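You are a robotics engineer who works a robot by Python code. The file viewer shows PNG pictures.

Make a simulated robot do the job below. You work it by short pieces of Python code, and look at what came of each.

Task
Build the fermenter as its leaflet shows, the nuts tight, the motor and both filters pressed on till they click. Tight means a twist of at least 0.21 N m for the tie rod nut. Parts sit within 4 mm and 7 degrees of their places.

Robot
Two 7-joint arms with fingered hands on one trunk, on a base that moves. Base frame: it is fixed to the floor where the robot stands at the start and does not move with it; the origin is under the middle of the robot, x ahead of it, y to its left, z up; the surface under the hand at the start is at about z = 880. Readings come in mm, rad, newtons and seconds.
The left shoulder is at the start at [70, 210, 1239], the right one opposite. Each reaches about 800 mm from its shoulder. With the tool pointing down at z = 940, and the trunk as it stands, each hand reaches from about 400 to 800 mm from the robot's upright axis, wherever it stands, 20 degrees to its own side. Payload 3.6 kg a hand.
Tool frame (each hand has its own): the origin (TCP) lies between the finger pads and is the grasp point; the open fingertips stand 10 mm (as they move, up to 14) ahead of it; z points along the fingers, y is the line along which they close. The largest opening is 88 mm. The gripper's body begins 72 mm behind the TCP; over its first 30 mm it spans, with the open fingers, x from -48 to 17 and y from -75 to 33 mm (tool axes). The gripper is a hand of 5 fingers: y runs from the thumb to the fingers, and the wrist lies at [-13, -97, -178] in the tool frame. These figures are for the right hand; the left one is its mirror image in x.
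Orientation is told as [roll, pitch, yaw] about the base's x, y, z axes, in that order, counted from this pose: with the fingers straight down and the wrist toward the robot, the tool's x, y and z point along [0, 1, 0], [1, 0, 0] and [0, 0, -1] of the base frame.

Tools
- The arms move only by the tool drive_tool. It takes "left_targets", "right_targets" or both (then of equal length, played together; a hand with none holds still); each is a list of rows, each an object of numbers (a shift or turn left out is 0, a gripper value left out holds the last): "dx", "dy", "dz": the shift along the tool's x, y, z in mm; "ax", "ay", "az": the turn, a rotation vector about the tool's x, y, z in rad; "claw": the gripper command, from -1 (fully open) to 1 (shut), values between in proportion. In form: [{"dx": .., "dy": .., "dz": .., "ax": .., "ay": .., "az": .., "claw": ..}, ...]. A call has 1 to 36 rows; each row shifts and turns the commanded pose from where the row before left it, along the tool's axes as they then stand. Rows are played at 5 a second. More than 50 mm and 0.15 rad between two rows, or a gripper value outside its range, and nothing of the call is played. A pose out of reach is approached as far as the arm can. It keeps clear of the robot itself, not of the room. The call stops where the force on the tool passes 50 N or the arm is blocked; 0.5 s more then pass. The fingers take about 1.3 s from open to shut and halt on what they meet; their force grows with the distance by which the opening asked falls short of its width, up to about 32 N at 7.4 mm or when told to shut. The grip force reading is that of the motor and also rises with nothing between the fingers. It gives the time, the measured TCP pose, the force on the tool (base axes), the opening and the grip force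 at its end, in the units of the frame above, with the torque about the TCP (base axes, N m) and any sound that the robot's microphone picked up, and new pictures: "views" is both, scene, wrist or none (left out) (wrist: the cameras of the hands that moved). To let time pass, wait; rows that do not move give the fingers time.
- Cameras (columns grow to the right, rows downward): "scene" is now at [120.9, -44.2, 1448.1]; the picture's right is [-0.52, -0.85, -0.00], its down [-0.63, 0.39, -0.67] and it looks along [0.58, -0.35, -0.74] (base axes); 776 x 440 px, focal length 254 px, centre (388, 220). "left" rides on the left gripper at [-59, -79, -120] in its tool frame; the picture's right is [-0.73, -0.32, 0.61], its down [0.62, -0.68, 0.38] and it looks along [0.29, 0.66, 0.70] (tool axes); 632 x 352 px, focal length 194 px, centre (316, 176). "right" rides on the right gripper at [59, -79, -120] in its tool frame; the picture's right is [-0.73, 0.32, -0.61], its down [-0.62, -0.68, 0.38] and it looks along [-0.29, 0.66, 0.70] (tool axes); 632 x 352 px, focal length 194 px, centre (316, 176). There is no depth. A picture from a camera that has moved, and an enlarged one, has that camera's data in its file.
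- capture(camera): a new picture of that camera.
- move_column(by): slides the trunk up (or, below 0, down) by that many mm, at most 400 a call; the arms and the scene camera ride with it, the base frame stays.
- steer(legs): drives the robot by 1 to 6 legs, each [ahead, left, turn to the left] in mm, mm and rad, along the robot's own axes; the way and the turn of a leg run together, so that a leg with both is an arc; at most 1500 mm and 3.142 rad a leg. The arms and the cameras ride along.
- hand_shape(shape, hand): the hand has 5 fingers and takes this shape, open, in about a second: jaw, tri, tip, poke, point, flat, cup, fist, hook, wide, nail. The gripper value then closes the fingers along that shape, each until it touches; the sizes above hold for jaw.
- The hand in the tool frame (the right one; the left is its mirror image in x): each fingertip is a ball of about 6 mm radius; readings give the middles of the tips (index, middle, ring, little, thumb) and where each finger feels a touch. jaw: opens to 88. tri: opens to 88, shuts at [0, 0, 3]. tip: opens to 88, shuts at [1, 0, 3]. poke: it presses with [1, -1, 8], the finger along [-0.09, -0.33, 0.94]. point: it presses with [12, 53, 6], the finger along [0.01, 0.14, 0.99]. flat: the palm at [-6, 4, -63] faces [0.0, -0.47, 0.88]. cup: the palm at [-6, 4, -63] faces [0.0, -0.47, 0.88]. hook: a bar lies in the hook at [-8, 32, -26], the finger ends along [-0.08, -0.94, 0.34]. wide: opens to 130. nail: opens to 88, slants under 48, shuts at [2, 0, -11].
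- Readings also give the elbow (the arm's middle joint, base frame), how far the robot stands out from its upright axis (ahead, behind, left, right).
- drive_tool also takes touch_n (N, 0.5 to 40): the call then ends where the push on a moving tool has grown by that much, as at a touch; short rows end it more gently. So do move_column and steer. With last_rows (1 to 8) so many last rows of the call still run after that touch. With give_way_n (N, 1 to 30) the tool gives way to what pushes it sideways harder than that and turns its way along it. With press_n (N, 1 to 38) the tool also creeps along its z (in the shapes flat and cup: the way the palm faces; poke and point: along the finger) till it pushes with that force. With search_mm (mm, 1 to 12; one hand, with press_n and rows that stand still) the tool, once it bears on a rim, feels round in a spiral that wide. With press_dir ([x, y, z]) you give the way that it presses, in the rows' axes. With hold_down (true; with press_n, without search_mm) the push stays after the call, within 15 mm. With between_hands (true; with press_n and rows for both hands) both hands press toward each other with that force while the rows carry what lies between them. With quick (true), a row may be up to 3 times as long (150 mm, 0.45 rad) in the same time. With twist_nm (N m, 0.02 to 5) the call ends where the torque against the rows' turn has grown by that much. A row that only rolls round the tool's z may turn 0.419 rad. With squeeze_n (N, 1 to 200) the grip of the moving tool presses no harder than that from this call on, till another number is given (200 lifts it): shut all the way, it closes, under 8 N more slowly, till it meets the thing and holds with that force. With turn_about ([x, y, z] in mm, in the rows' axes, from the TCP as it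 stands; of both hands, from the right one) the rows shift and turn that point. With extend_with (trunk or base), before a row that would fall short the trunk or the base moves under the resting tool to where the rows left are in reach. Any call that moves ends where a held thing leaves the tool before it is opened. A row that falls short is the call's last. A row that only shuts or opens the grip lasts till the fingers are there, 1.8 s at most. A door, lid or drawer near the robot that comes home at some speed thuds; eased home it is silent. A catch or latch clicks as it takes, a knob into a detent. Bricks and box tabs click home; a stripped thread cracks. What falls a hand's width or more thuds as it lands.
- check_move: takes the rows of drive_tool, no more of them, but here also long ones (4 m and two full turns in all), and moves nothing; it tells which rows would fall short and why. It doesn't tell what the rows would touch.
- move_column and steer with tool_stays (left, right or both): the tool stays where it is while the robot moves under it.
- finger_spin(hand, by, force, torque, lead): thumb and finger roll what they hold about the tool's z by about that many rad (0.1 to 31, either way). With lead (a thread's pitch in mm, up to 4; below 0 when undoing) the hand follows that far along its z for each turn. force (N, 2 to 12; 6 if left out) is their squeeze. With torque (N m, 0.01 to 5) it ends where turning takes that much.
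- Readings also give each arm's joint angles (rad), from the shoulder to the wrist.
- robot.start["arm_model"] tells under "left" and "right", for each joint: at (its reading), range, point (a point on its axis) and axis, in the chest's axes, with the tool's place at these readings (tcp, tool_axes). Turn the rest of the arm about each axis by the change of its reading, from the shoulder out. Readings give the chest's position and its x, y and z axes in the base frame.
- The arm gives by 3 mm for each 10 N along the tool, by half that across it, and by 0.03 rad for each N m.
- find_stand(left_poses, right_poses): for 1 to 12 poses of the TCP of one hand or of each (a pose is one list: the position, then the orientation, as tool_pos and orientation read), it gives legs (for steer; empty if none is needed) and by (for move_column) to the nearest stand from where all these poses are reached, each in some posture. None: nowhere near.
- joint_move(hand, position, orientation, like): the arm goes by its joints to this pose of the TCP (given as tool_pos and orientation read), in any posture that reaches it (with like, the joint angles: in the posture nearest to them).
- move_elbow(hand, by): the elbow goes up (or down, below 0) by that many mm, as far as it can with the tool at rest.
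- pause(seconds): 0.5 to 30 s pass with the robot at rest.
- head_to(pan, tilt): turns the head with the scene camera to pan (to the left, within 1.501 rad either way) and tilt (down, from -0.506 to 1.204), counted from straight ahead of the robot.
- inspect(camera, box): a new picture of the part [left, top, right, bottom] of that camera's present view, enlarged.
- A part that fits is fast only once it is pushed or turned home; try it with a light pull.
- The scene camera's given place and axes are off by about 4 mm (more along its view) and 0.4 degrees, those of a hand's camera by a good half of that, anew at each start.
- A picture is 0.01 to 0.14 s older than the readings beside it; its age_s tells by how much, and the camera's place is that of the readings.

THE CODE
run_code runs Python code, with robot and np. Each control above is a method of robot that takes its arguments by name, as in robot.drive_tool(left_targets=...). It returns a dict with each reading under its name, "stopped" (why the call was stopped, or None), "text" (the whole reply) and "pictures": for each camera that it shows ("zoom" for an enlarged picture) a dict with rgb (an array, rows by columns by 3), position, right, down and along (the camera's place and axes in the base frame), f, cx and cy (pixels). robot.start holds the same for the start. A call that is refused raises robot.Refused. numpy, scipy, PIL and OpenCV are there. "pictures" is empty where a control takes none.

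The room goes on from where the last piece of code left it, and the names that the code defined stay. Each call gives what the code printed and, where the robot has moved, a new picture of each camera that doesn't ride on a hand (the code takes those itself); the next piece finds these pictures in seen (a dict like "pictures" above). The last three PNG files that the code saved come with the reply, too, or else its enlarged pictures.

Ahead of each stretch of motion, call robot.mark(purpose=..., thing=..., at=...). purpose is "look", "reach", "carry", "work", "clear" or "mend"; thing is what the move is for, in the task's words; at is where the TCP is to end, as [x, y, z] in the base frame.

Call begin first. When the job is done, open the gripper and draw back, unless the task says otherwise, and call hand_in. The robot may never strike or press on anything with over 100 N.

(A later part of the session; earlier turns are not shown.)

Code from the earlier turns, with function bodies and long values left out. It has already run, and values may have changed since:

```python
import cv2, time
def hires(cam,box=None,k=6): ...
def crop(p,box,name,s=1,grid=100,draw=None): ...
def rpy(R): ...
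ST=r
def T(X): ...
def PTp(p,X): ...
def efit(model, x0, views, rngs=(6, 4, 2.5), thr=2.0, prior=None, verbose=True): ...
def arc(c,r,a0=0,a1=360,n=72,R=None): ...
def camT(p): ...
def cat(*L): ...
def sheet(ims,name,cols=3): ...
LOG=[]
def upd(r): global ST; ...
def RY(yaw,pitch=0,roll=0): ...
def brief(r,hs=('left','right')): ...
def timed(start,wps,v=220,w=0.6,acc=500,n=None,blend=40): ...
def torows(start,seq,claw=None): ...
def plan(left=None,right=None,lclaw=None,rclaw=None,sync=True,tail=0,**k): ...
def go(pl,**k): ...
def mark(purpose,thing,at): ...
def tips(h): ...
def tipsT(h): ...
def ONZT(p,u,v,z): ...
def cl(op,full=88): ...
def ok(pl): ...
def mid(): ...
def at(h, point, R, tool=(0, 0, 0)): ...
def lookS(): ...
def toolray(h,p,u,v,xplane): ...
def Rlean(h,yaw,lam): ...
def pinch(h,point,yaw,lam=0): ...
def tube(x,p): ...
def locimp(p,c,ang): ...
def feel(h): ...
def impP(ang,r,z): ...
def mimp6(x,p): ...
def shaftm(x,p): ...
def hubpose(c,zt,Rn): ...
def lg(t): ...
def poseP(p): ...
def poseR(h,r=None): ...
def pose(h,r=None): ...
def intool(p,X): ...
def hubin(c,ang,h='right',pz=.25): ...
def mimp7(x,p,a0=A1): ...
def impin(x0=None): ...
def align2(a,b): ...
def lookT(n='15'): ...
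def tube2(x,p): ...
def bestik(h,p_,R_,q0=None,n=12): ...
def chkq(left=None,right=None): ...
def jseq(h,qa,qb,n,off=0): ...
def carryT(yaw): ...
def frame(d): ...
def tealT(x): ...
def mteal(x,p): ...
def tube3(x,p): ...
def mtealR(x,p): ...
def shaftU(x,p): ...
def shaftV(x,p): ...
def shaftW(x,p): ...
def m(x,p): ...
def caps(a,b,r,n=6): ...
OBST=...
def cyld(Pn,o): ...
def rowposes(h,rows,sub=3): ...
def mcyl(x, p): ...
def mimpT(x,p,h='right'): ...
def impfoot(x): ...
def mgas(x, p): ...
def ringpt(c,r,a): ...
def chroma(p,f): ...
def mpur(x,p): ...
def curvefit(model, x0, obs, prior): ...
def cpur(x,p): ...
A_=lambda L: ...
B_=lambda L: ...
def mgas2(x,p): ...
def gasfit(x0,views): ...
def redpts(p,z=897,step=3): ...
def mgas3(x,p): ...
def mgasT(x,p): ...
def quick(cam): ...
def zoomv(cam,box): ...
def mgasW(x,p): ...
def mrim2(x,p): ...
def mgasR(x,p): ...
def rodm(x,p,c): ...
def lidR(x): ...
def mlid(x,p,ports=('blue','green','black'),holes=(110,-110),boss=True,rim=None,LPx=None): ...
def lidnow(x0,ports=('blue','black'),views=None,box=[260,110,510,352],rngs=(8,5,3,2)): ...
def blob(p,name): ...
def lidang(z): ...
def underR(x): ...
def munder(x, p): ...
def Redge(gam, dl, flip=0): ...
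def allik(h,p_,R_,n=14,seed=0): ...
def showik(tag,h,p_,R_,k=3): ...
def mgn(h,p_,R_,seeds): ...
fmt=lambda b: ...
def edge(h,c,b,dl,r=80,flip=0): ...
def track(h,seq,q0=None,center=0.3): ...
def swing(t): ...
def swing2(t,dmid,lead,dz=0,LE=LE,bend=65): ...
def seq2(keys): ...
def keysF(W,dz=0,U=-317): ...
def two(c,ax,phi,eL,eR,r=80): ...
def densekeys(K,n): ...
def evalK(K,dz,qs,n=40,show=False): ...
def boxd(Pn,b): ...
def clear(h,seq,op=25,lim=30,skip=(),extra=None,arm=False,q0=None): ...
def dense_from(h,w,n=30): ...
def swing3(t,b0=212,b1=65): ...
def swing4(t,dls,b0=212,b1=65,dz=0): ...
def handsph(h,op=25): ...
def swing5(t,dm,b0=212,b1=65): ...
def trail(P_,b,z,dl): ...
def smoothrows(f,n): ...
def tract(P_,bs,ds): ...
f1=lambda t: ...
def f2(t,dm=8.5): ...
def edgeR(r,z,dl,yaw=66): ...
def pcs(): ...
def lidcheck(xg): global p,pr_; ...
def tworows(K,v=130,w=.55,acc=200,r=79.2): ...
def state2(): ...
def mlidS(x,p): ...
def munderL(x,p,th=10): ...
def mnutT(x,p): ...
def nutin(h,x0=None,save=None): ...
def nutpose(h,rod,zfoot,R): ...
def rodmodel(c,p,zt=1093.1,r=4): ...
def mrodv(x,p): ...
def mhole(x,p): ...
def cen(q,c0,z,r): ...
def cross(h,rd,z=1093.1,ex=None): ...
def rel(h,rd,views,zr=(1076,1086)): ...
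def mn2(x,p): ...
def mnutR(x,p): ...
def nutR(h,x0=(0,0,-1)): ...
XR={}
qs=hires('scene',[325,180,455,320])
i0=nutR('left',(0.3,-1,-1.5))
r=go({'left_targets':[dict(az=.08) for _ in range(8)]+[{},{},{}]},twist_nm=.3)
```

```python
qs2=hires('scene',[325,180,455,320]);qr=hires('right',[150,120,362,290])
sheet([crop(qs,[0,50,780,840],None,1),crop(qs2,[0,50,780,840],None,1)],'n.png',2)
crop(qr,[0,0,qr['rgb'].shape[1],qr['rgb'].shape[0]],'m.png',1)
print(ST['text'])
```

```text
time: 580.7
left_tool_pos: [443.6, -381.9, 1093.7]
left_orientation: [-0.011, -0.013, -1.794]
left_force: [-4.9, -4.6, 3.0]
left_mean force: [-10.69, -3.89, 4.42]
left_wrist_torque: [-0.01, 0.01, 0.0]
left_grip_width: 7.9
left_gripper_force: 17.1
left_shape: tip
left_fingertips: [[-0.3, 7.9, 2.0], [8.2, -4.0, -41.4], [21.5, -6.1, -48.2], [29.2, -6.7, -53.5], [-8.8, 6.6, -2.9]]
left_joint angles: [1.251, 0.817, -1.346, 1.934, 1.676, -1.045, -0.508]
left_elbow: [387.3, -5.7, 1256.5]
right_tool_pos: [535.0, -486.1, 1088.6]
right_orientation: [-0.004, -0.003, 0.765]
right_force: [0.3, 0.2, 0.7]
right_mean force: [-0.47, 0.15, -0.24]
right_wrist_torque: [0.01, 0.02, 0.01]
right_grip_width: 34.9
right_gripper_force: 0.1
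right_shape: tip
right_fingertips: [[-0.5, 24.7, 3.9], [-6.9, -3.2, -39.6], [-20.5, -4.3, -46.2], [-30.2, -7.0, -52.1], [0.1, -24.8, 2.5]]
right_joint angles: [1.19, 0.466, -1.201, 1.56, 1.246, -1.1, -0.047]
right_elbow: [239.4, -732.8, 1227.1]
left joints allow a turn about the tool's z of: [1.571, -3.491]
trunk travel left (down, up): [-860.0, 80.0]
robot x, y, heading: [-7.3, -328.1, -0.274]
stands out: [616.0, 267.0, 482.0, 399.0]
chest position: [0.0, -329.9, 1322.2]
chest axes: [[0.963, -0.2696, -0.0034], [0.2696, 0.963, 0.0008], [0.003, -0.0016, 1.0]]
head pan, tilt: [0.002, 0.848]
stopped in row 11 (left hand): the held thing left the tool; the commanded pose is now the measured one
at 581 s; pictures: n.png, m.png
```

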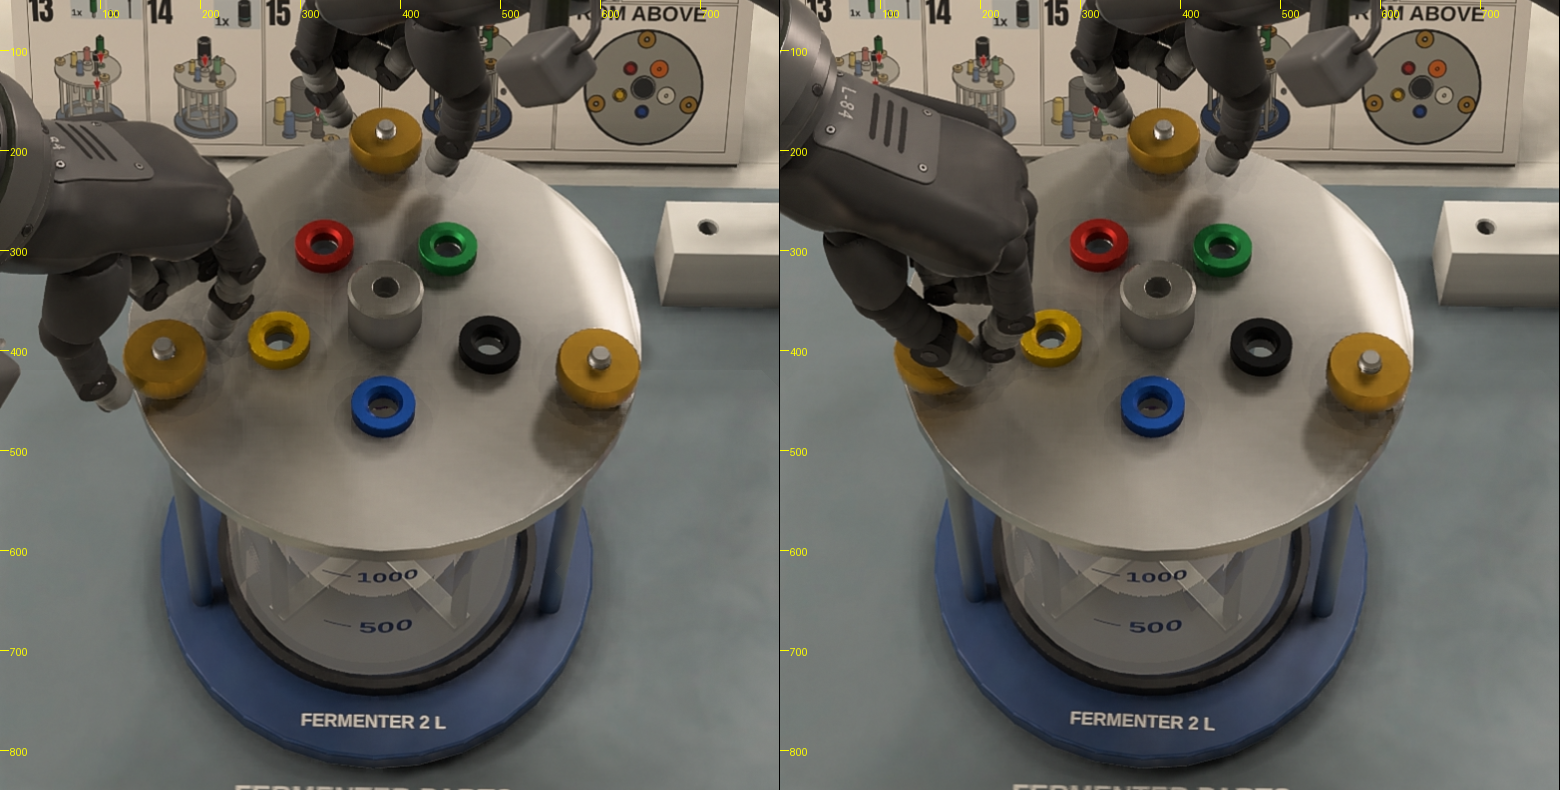

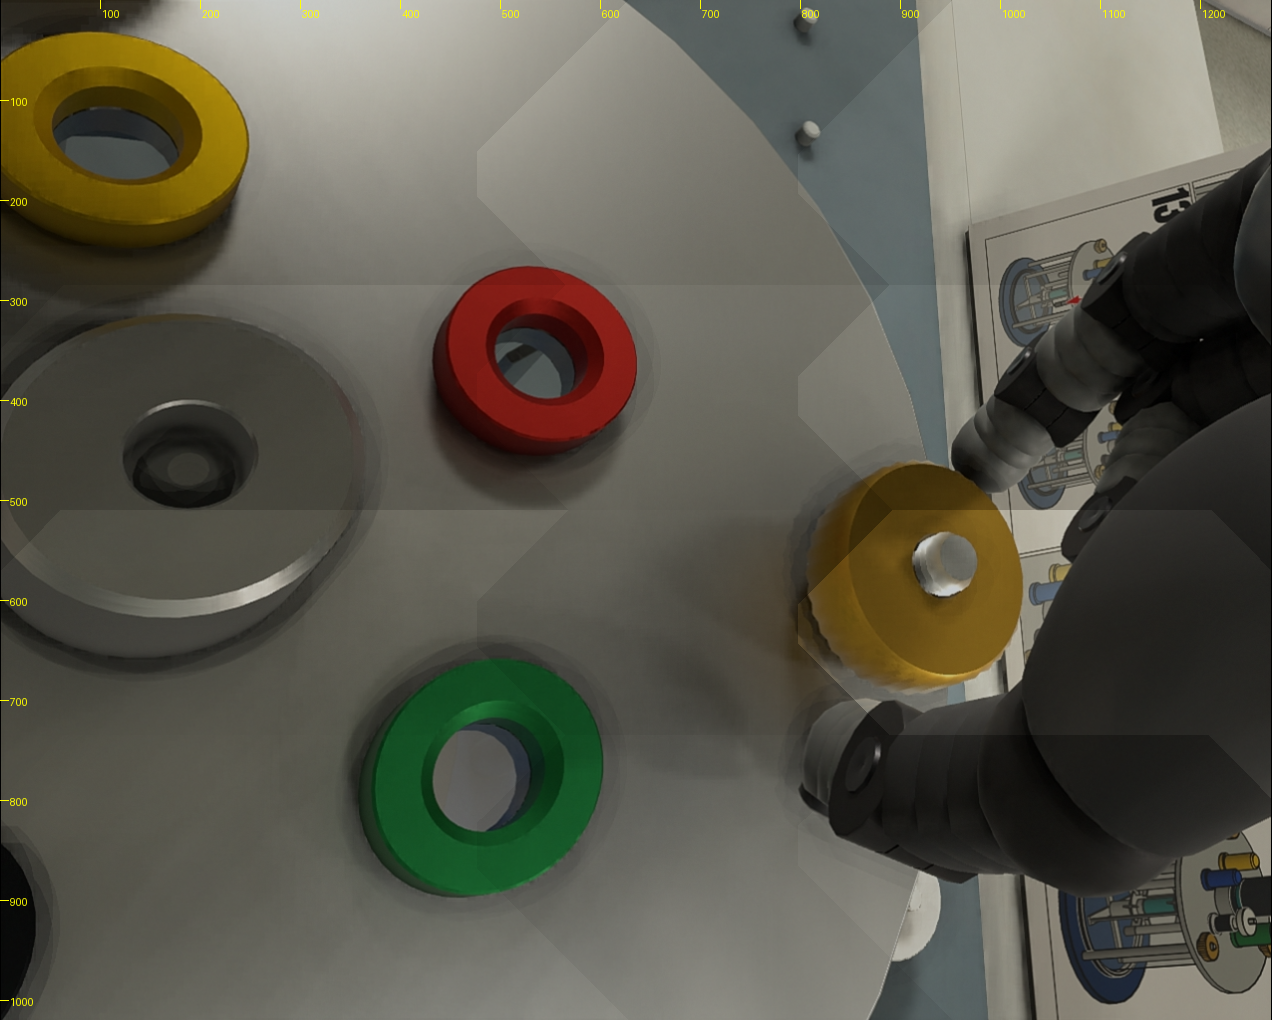

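```python
p0,R0=pose('left')
mark('mend','tie rod nut',p0+[0,0,28])
pl=plan(left=[(p0+[-1,-2,14],R0,5),(p0+[-1,0,28],RY(-75))],lclaw=lambda i,n:(None if i<2 else cl(38)),v=45,w=.4,acc=150,tail=1)
r=go(pl,squeeze_n=12)
print(tips('left')[[0,4]])
qs2=hires('scene',[325,180,455,320])
sheet([nutR('right',(1,0,-1.5)),crop(qs2,[0,50,780,840],None,1)],'n.png',2)
```

```text
t 583.0 stopped: None
  left [ 532.12 -241.34 1120.  ] [ -0.09   0.22 -74.71] F [-0.22  0.04  0.9 ] M [ 0.02 -0.02 -0.02] w 38.9 gf 0.0 q [ 1.31  0.85 -1.34  2.04  1.53 -1.04 -0.17]
  > left joints allow a turn about the tool's z of: [1.745, -3.316]
[[ -0.3  24.6   3.2]
 [  0.6 -26.3   2.6]]
  n 58 inl 0.90 med 0.38 [ 1.49 -0.98 -1.33]
at 583 s; pictures: scene, n.png
```

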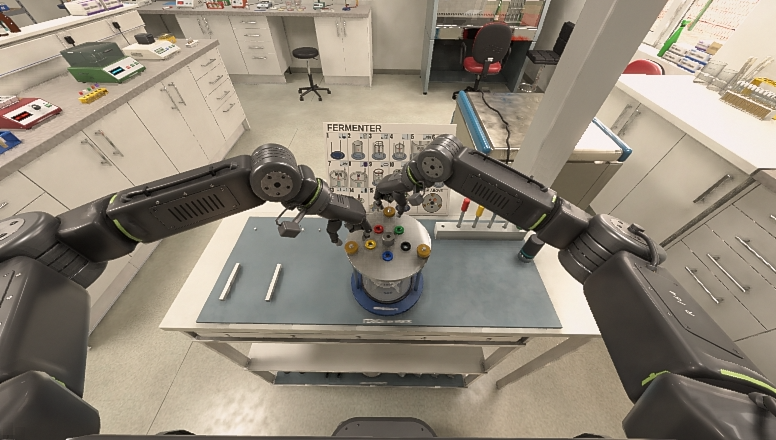

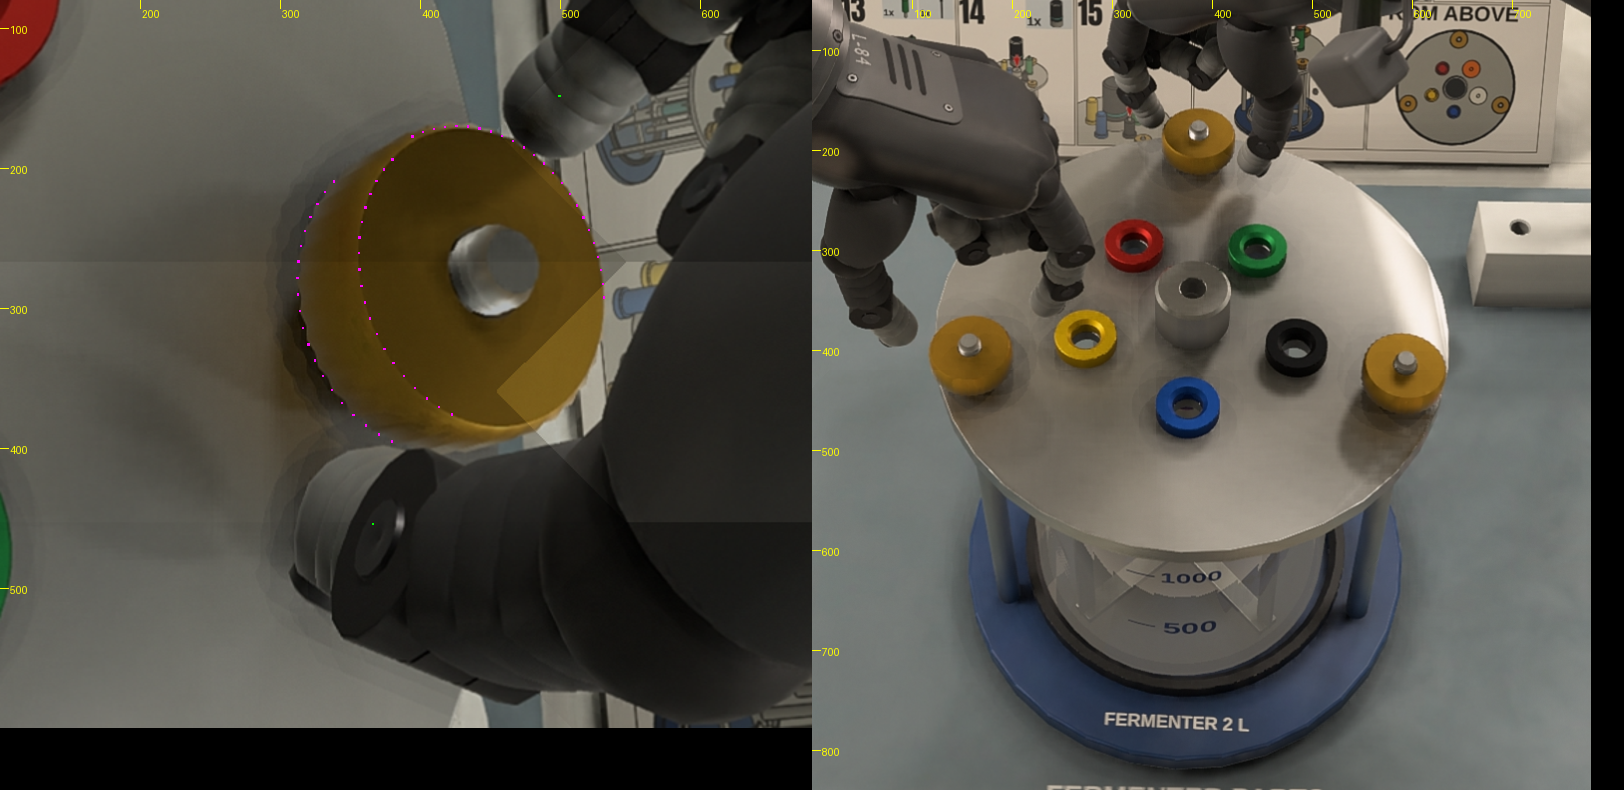

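```python
def tq(h,r): return float((pose(h)[1].T@T(np.array(r[h+'_wrist_torque'])))[2])
def st(h,r):
    t=tips(h);print('  tq %.3f'%tq(h,r),'F',(pose(h)[1].T@T(np.array(r[h+'_force']))).round(1),'w',r[h+'_grip_width'],'gf',r[h+'_gripper_force'],'yaw %.1f'%np.degrees(rpy(pose(h)[1]))[2],t[[0,4]].tolist() if r[h+'_shape']=='tip' else t[[0,1,2,4]].tolist(),r['stopped'])
mark('work','tie rod nut',pose('right')[0]-[0,0,1.8])
r=upd(robot.drive_tool(right_targets=[dict(dx=1.6,dy=-.5,dz=1.8),dict(claw=1)],squeeze_n=12));st('right',r)
for i in range(3):
    r=upd(robot.drive_tool(right_targets=[dict(az=.13)],twist_nm=.3));st('right',r)
    if r['stopped'] or np.abs(tips('right')[[0,4],0]).max()>7: break
sheet([nutR('right',(0,0,-3))],'n.png',2)
```

```text
tq 0.030 F [-0.7  0.   0.3] w 23.9 gf 12.3 yaw 59.9 [[-0.6, 18.5, 3.0], [-0.5, -18.1, 2.1]] None
  tq -0.050 F [ 0.6  0.4 -0.5] w 23.8 gf 11.7 yaw 52.7 [[0.9, 18.2, 2.7], [-1.0, -17.7, 2.5]] None
  tq -0.050 F [ 0.2  2.2 -0.2] w 23.6 gf 12.2 yaw 45.2 [[1.2, 17.7, 3.9], [-1.0, -17.7, 2.5]] None
  tq -0.060 F [0.4 1.4 0.2] w 23.6 gf 12.8 yaw 37.8 [[1.2, 17.7, 3.9], [1.2, -17.7, 2.5]] None
  n 54 inl 0.89 med 0.40 [ 0.61 -0.41 -2.84]
at 587 s; pictures: scene, n.png
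```

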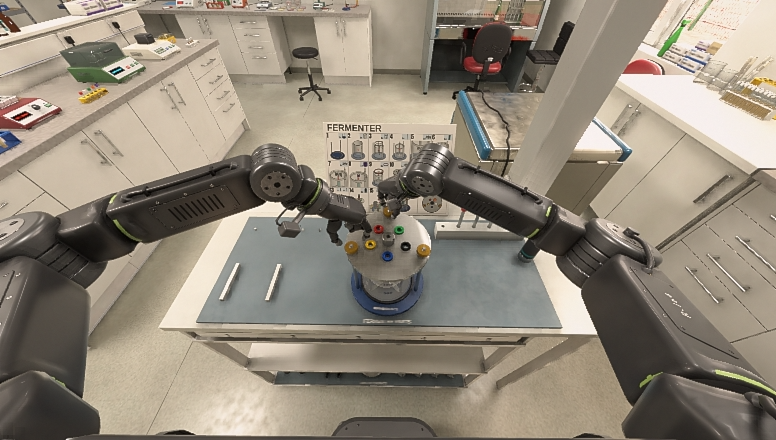

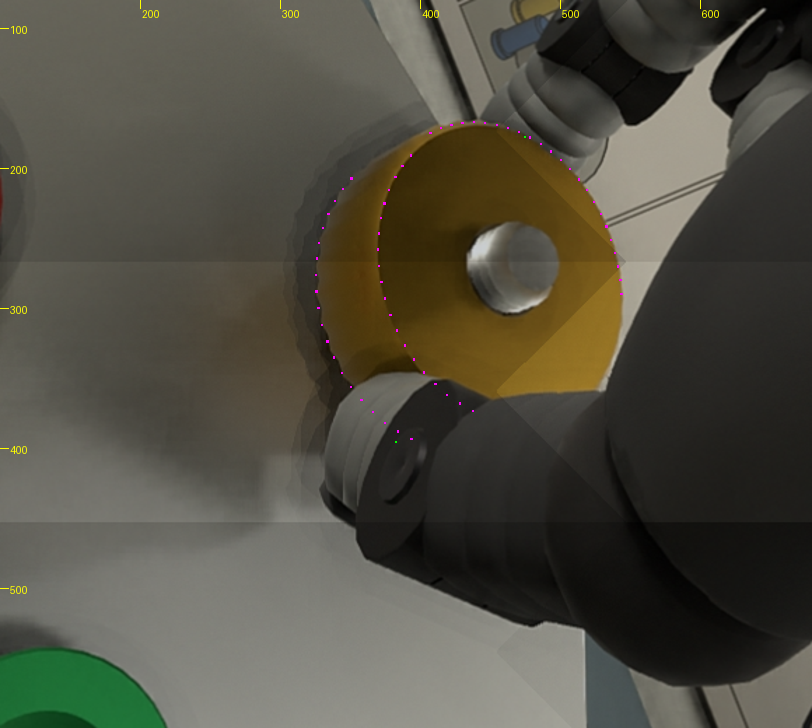

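```python
def handgap(pr=None,pl_=None,opl=38,opr=29):
    pr=pr or pose('right');pl_=pl_ or pose('left');A=handsph('right',opr);Bs=handsph('left',opl)
    a=pr[0]+A[:,:3]@pr[1].T;b=pl_[0]+Bs[:,:3]@pl_[1].T
    return float((np.linalg.norm(a[:,None]-b[None],axis=2)-A[:,3][:,None]-Bs[:,3][None]).min())
p0,R0=pose('right')
print([(y,round(handgap((p0,RY(y))))) for y in (38,20,10,0,-10,-20)])
for i in range(2):
    r=upd(robot.drive_tool(right_targets=[dict(az=.1)]*2,twist_nm=.25));st('right',r)
    if r['stopped'] or np.abs(tips('right')[[0,4],0]).max()>6: break
```

```text
[(38, 25), (20, -2), (10, -17), (0, -27), (-10, -25), (-20, -9)]
  tq -0.050 F [-0.1  1.   0.4] w 23.5 gf 12.0 yaw 26.3 [[1.2, 17.7, 3.9], [-0.4, -17.7, 2.1]] None
  tq -0.120 F [ 0.   1.5 -0.3] w 23.5 gf 11.8 yaw 14.7 [[1.2, 17.7, 3.9], [-1.7, -18.6, 2.4]] None
at 589 s; pictures: scene
```

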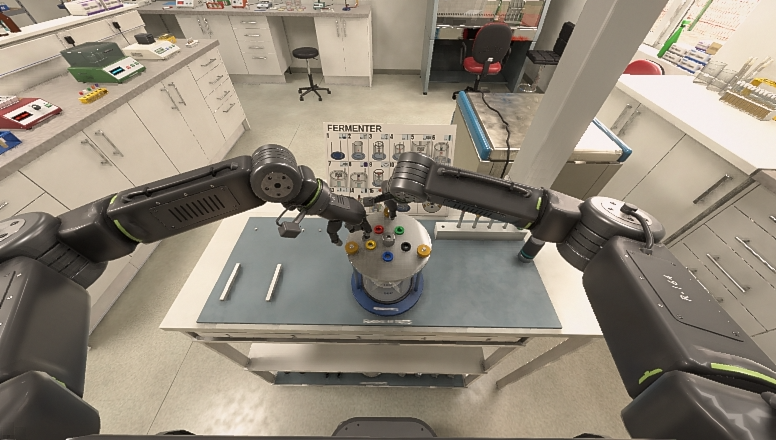

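```python
for l in LOG[-4:]: print(l['time'],l['left_force'],l['left_wrist_torque'],l['right_force'],l['right_wrist_torque'])
q=hires('scene',[300,140,480,280],k=6);crop(q,[0,0,1080,840],'n.png',1.2)
A=handsph('right',29);Bs=handsph('left',38);pr=pose('right');pl_=pose('left')
a=pr[0]+A[:,:3]@pr[1].T;b=pl_[0]+Bs[:,:3]@pl_[1].T;D=np.linalg.norm(a[:,None]-b[None],axis=2)-A[:,3][:,None]-Bs[:,3][None];i,j=np.unravel_index(D.argmin(),D.shape);print(D.min(),A[i],Bs[j],a[i],b[j])
```

```text
586.2 [0.6, -0.2, 0.3] [0.02, -0.01, 0.0] [1.8, 1.2, 0.2] [0.01, -0.01, 0.05]
587.1 [-0.2, 0.1, 0.1] [-0.02, 0.02, 0.04] [1.2, 0.9, -0.2] [0.03, -0.04, 0.06]
587.9 [-0.7, -0.6, 0.2] [0.0, 0.01, 0.0] [1.0, 0.1, -0.4] [0.03, -0.03, 0.05]
588.9 [0.9, -0.1, 0.2] [-0.02, 0.02, 0.02] [1.5, 0.0, 0.3] [0.0, -0.05, 0.12]
-8.800545041201097 [  59.  -79. -120.   20.] [ 15.  18. -87.  15.] [ 552.8  -280.78 1209.1 ] [ 551.41 -254.7  1206.94]
at 589 s; pictures: n.png
```

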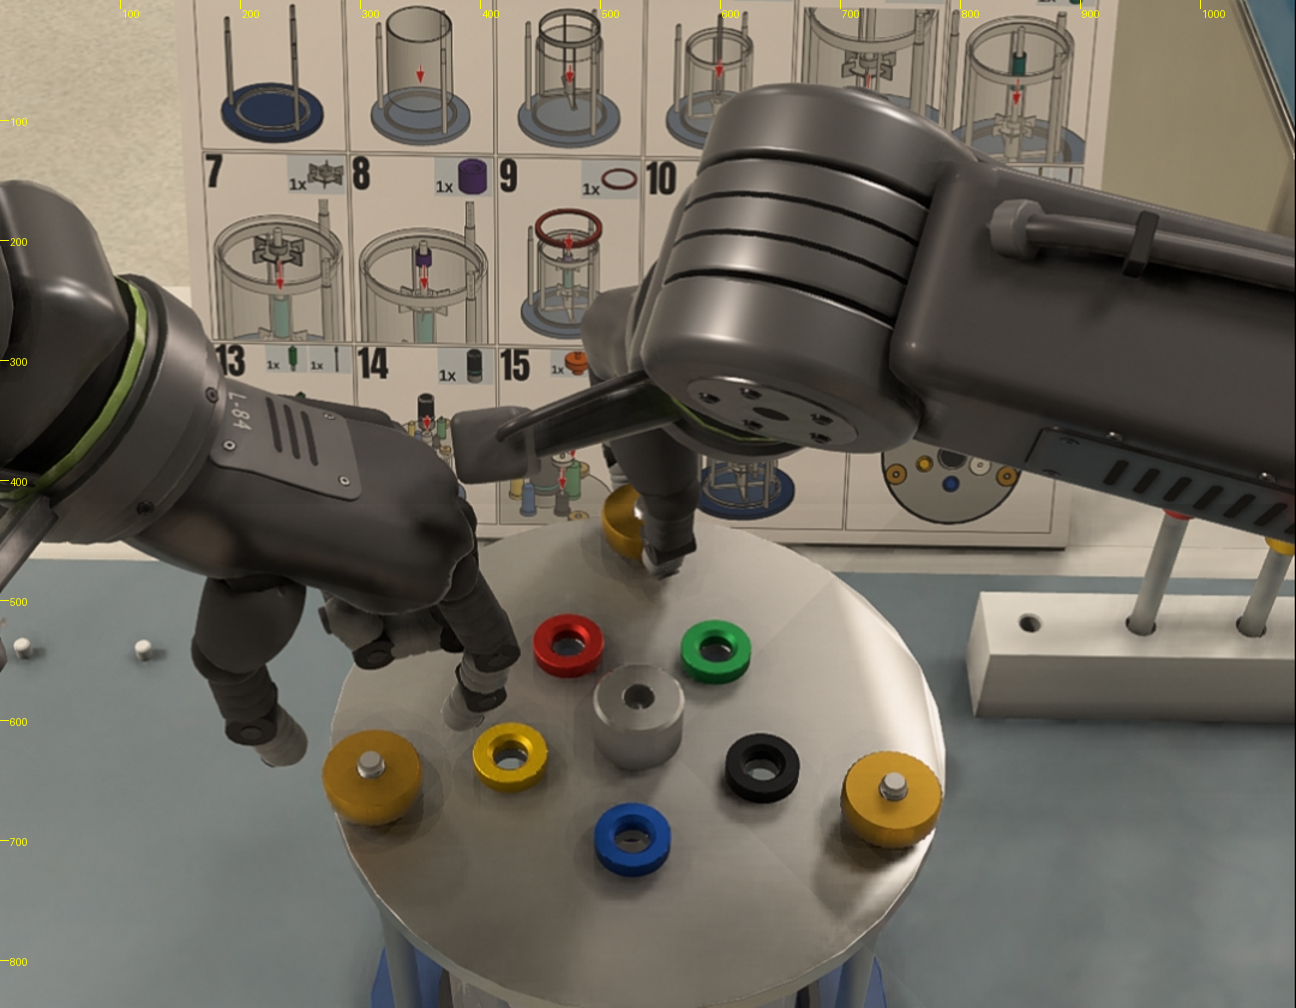

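```python
pl_,Rl_=pose('left');x0=Rl_.T@(np.array([537.5,-237.2,1092.5])-pl_);print(x0)
q=hires('left',[290,170,420,290]);x=efit(mnutR,x0,[q],rngs=(14,8,4,2),prior=[3,3,1],thr=1);cA=pl_+Rl_@x;print(cA)
crop(q,[0,0,780,720],'n.png',1.2,draw=[(PTp(q,mnutR(x,q)[0]),(255,0,255))])
pB=pose('right')[0]
for yl in (-15,-40,-65,-90):
    print(yl,[(y,round(handgap((pB,RY(y)),(cA-[0,0,3],RY(yl))))) for y in (90,60,40,25,15,0)])
for y in (70,80,90,100): showik(y,'right',pB,RY(y),1)
for y in (-30,-15,0,15): showik(y,'left',cA,RY(y),1)
```

```text
[ 6.37 -2.15 27.52]
  n 37 inl 0.89 med 0.44 [ 8.12  0.22 33.6 ]
[ 539.79 -239.01 1086.41]
-15 [(90, 50), (60, 66), (40, 53), (25, 31), (15, 18), (0, 7)]
-40 [(90, 55), (60, 72), (40, 46), (25, 25), (15, 14), (0, 7)]
-65 [(90, 52), (60, 64), (40, 43), (25, 22), (15, 12), (0, 6)]
-90 [(90, 46), (60, 59), (40, 42), (25, 22), (15, 11), (0, 2)]
70 right [(0.65, [1.6, 0.5, -1.8, 1.5, 1.8, -0.8, -0.3], [446.0, -639.0, 1320.0])]
80 right [(0.56, [1.7, 0.4, -2.0, 1.4, -0.9, 0.7, 2.4], [452.0, -620.0, 1358.0])]
90 right [(0.39, [1.4, 0.4, -1.6, 1.3, 1.9, -1.0, -0.8], [451.0, -620.0, 1289.0])]
100 right [(0.44, [1.8, 0.3, -2.1, 1.2, -0.5, 0.9, 1.8], [460.0, -584.0, 1366.0])]
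-30 left [(0.3, [1.8, 0.7, -2.0, 2.2, -2.3, 0.9, -1.9], [397.0, 89.0, 1361.0])]
-15 left [(0.28, [1.8, 0.7, -2.0, 2.2, -2.3, 1.1, -1.6], [410.0, 70.0, 1365.0])]
0 left [(0.24, [2.0, 0.5, -2.2, 2.2, -2.3, 1.2, -1.2], [424.0, 24.0, 1414.0])]
15 left [(0.23, [2.1, 0.3, -2.3, 2.2, -2.1, 1.2, -0.9], [427.0, -35.0, 1460.0])]
at 589 s; pictures: n.png
```

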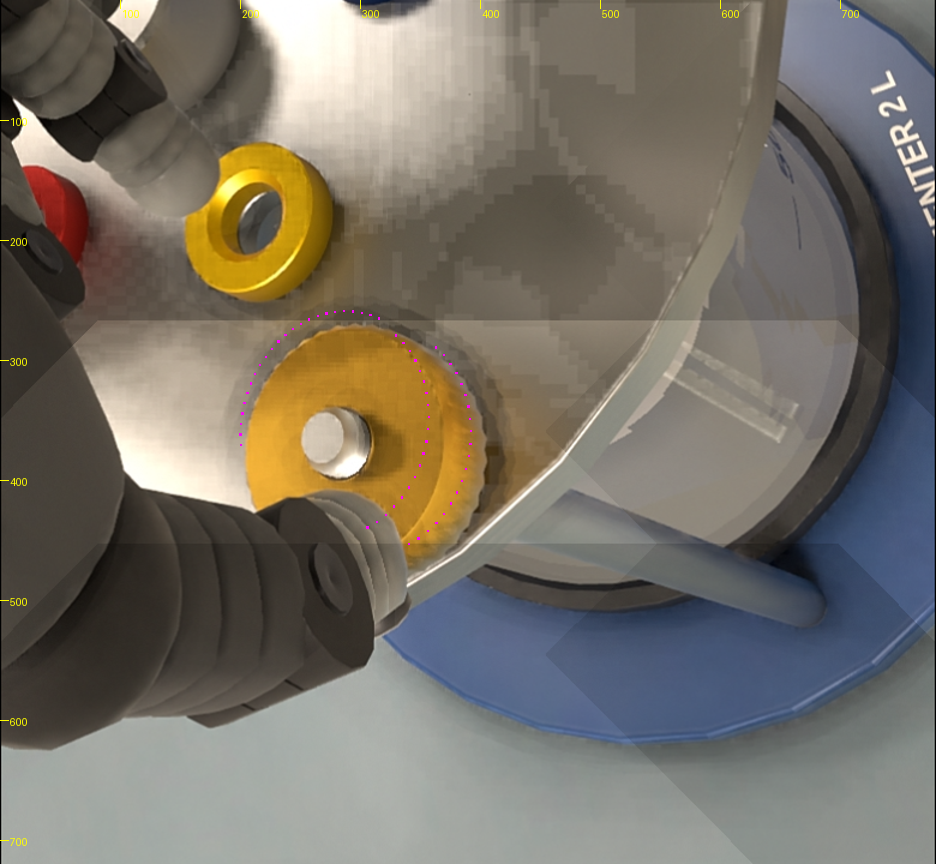

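```python
c0=ONZT(q,284,366,1091.5);print(c0)
x=efit(mnutR,Rl_.T@(c0-pl_),[q],rngs=(4,3,2),prior=[1,1,1],thr=1);cA=pl_+Rl_@x;print(cA)
crop(q,[100,200,500,520],'n.png',2,draw=[(PTp(q,mnutR(x,q)[0]),(255,0,255))])
gl=at('left',cA,RY(-35),[0.4,-1.2,-3.0])
pr_,Rr_=pose('right')
seqR=timed((pr_,Rr_),[(pr_,RY(85))],w=.68,acc=900)
seqL=timed((pl_,Rl_),[(gl[0]+[0,0,18],RY(-40),8),gl],v=60,w=.6,acc=200)
print(len(seqR),len(seqL))
n=max(len(seqR),len(seqL)+2)
seqR=seqR+[seqR[-1]]*(n-len(seqR));seqL=[(pl_,Rl_)]*(n-len(seqL))+seqL
print([round(handgap(a,b)) for a,b in zip(seqR,seqL)])
pl={'right_targets':[dict(claw=cl(37))]+torows((pr_,Rr_),seqR,cl(37)),'left_targets':[{}]+torows((pl_,Rl_),seqL)}
print(ok(pl));OBST['nutA']=(cA[0],cA[1],15,1073,1094);clear('left',seqL,38,10)
```

```text
[ 536.04 -234.83 1091.5 ]
  n 60 inl 0.88 med 0.35 [ 5.86 -5.11 28.59]
[ 536.22 -234.48 1091.45]
11 9
[-4, 5, 17, 30, 43, 57, 71, 71, 65, 61, 59]
True
left clear {'lid': (-0.6, 10, [-0.0, 25.0, 2.0]), 'nutA': (0.8, 9, [-0.0, -25.0, 2.0])} of 11
at 589 s; pictures: scene, n.png
```

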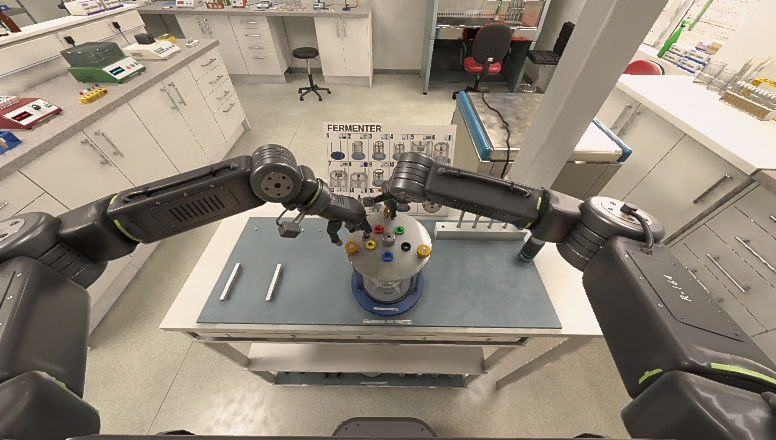

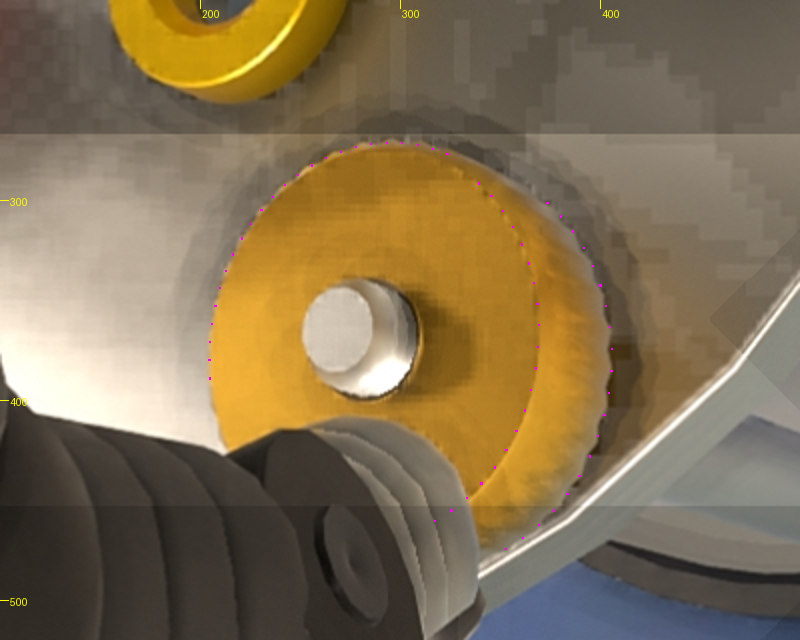

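```python
pl={'right_targets':[dict(claw=cl(39))]+torows((pr_,Rr_),seqR,cl(39)),'left_targets':[{}]+torows((pl_,Rl_),seqL,cl(41))}
mark('reach','tie rod nut',gl[0])
r=go(pl)
def nutR(h,x0=(0,0,-2.5),rn=(7,4,2)):
    q=hires(h,[270,170,400,290] if h=='left' else [232,170,362,290]);ph,Rh=pose(h)
    a=q['rgb'].astype(float);m=((a[...,0]-a[...,2])>0.45*a[...,0])&(a[...,0]>35);g_=cv2.GaussianBlur((m*200).astype(np.uint8),(0,0),1.2)
    qm=dict(q,rgb=np.dstack([g_]*3))
    def mo(x,p):
        P_=mnutR(x,p);return [P_[0][:44],P_[1][:44]]
    x=efit(mo,x0,[qm],rngs=(25,14,6),prior=[5,5,1.5],thr=1,verbose=False)
    x=efit(mnutR,x,[q],rngs=(3,2),prior=[2,2,2],thr=1);XR[h]=x
    return crop(q,[100,80,680,600],None,1.4,draw=[(PTp(q,mnutR(x,q)[0]),(255,0,255)),(PTp(q,tipsT(h)),(0,255,0))])
sheet([nutR('left'),nutR('right')],'n.png',2)
```

```text
t 592.6 stopped: None
  left [ 538.58 -237.51 1090.18] [ -0.04  -0.16 -34.99] F [-0.47  0.18 -0.5 ] M [ 0.   -0.01 -0.01] w 40.7 gf 0.0 q [ 1.24  0.85 -1.4   2.22  0.89 -1.17  0.81]
  right [ 646.01 -317.81 1088.47] [ 0.02  0.15 85.04] F [-0.99  0.55  0.5 ] M [ 0.04  0.01 -0.02] w 38.0 gf 0.0 q [ 1.32  0.43 -1.36  1.35  1.71 -1.09 -0.67]
  > left joints allow a turn about the tool's z of: [2.443, -2.618]
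  > right joints allow a turn about the tool's z of: [2.793, -0.698]
  n 42 inl 0.90 med 0.29 [-0.15 -0.99 -0.67]
  n 49 inl 0.96 med 0.32 [-0.26 -0.91 -2.51]
at 593 s; pictures: scene, n.png
```

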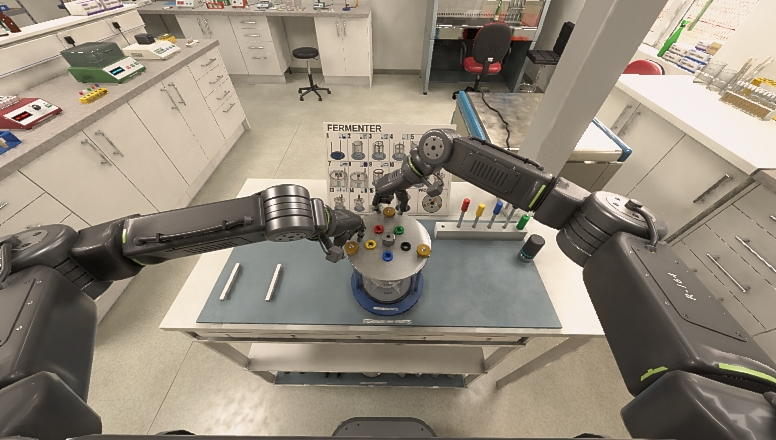

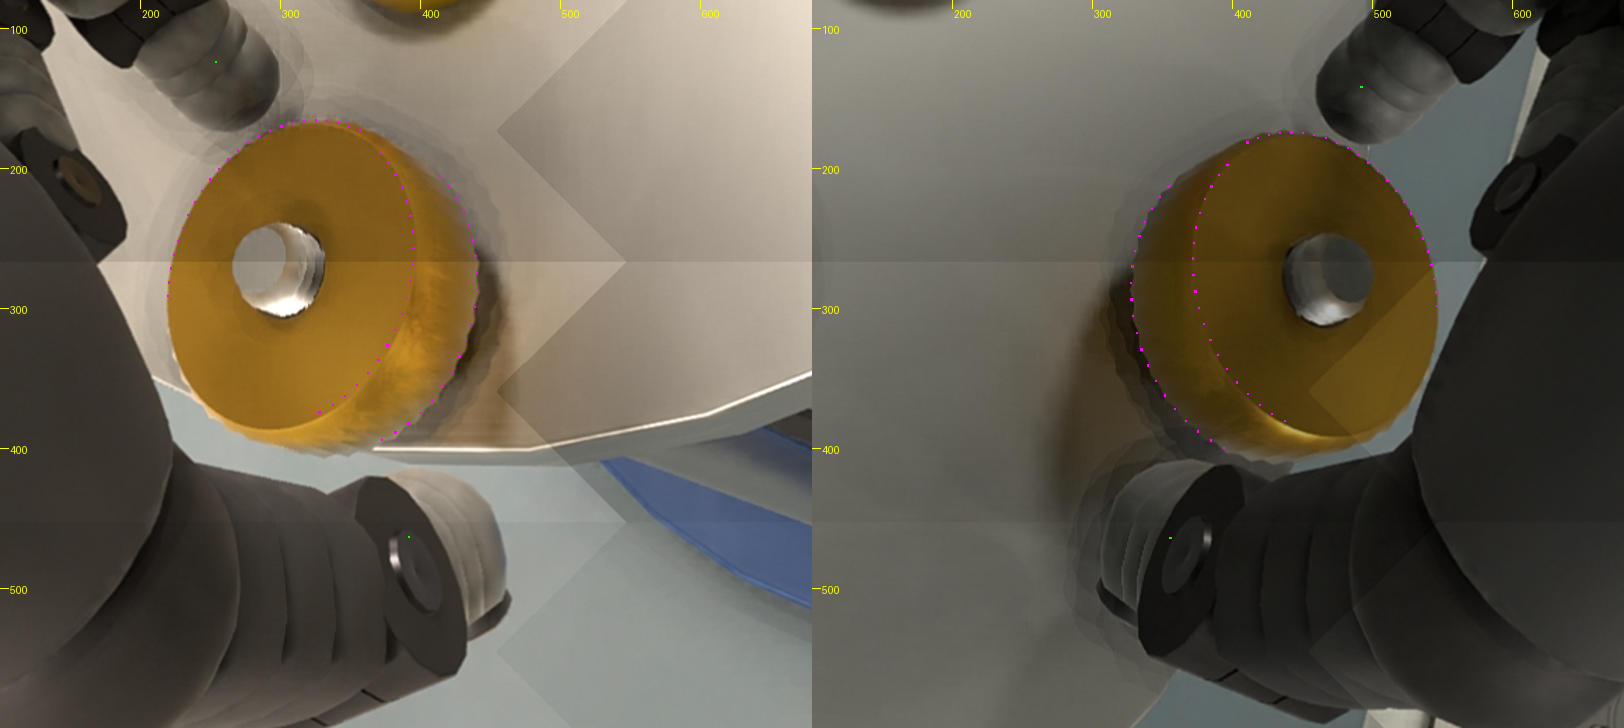

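```python
mark('work','tie rod nut',pose('right')[0])
r=upd(robot.drive_tool(right_targets=[dict(dy=-.4,dz=.6),dict(claw=1)],left_targets=[dict(dx=-.4,dz=2.4),dict(claw=1)],squeeze_n=12));st('right',r);st('left',r)
for i in range(6):
    r=upd(robot.drive_tool(right_targets=[dict(az=.08)]*2,twist_nm=.25));st('right',r)
    if r['stopped'] or np.abs(tips('right')[[0,4],0]).max()>5.5 or tq('right',r)<-.27: break
sheet([nutR('right')],'n.png',2)
```

```text
tq 0.050 F [-0.4  0.7  0.3] w 21.4 gf 11.5 yaw 84.7 [[0.9, 18.3, 3.8], [1.0, -18.7, 3.8]] None
  tq -0.030 F [2.1 1.5 0.2] w 24.5 gf 12.6 yaw -34.9 [[-0.9, 18.7, 3.5], [-1.2, -18.3, 2.1]] None
  tq -0.050 F [-1.4  0.8  0.2] w 21.3 gf 11.6 yaw 75.9 [[2.4, 16.7, 5.0], [-2.0, -18.8, 2.8]] None
  tq -0.080 F [-0.2  1.2 -1.2] w 21.2 gf 11.8 yaw 66.9 [[0.6, 17.0, 4.3], [0.0, -19.3, 1.7]] None
  tq -0.170 F [1.  2.9 0.1] w 20.8 gf 12.0 yaw 57.9 [[0.6, 17.0, 4.3], [-2.1, -19.1, 2.7]] None
  tq -0.160 F [ 7.2  1.9 -0.1] w 20.9 gf 12.2 yaw 48.7 [[0.6, 17.0, 4.3], [4.3, -18.0, 1.7]] None
  tq -0.080 F [9.7 2.  0.3] w 20.0 gf 11.9 yaw 39.5 [[1.4, 15.2, 4.5], [5.4, -16.5, 1.3]] None
  tq -0.090 F [11.3  1.4 -0.4] w 19.3 gf 11.5 yaw 30.3 [[1.4, 15.2, 4.5], [1.7, -17.0, 2.0]] None
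  n 33 inl 0.94 med 0.39 [-5.28 -1.85 -3.75]
at 601 s; pictures: scene, n.png
```

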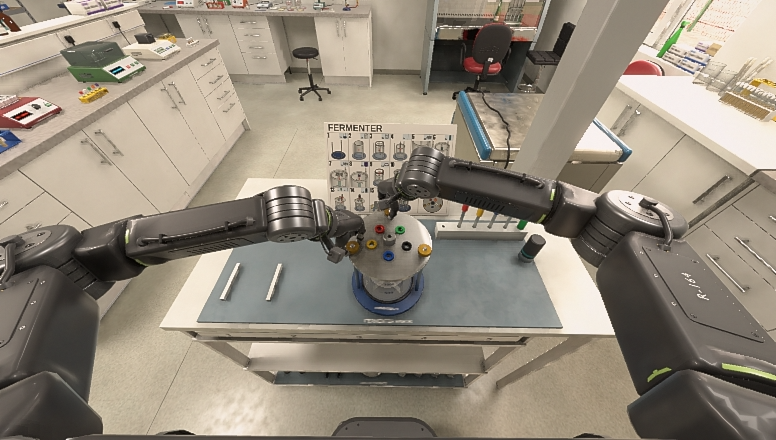

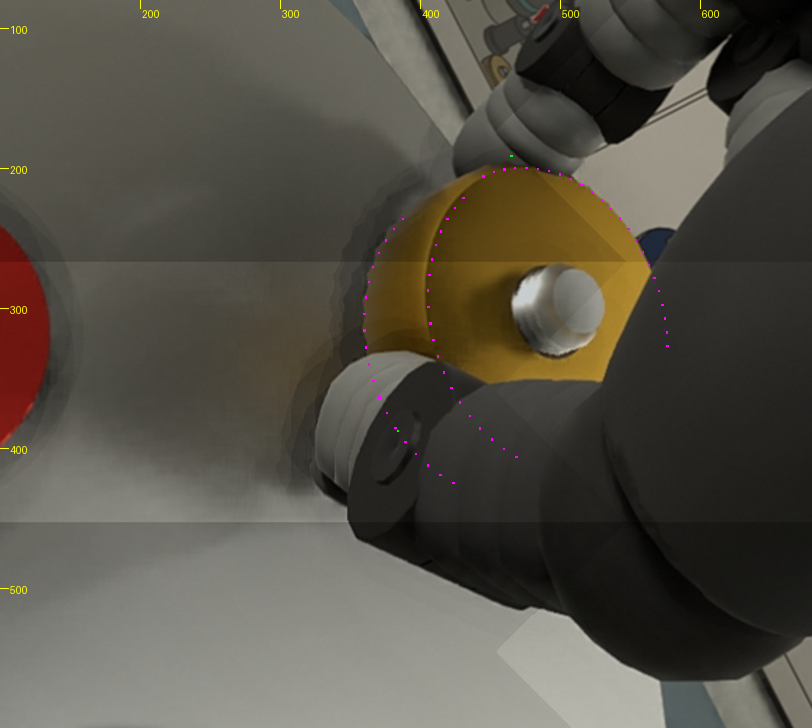

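```python
print(ST['left_force'],ST['left_wrist_torque'])
mark('mend','tie rod nut',pose('right')[0])
r=upd(robot.drive_tool(right_targets=[dict(claw=cl(39))],left_targets=[dict(claw=cl(39))]));st('right',r);st('left',r)
qs2=hires('scene',[325,180,455,320])
sheet([nutR('left'),nutR('right',(-4,-1,-3)),crop(qs2,[0,50,780,840],None,1)],'n.png',2)
```

```text
[1.9, -2.7, -1.0] [-0.01, -0.02, 0.02]
  tq -0.010 F [ 0.2 -0.  -0.2] w 39.9 gf 0.1 yaw 30.6 [[-0.4, 26.2, 3.3], [-0.5, -26.4, 1.4]] None
  tq -0.020 F [0.9 0.3 1. ] w 37.7 gf 0.0 yaw -35.0 [[-0.1, 26.2, 3.9], [0.2, -25.2, 3.1]] None
  n 40 inl 0.95 med 0.33 [ 0.49 -1.72 -4.03]
  n 49 inl 0.96 med 0.32 [-6.81 -0.6  -2.91]
at 604 s; pictures: scene, n.png
```

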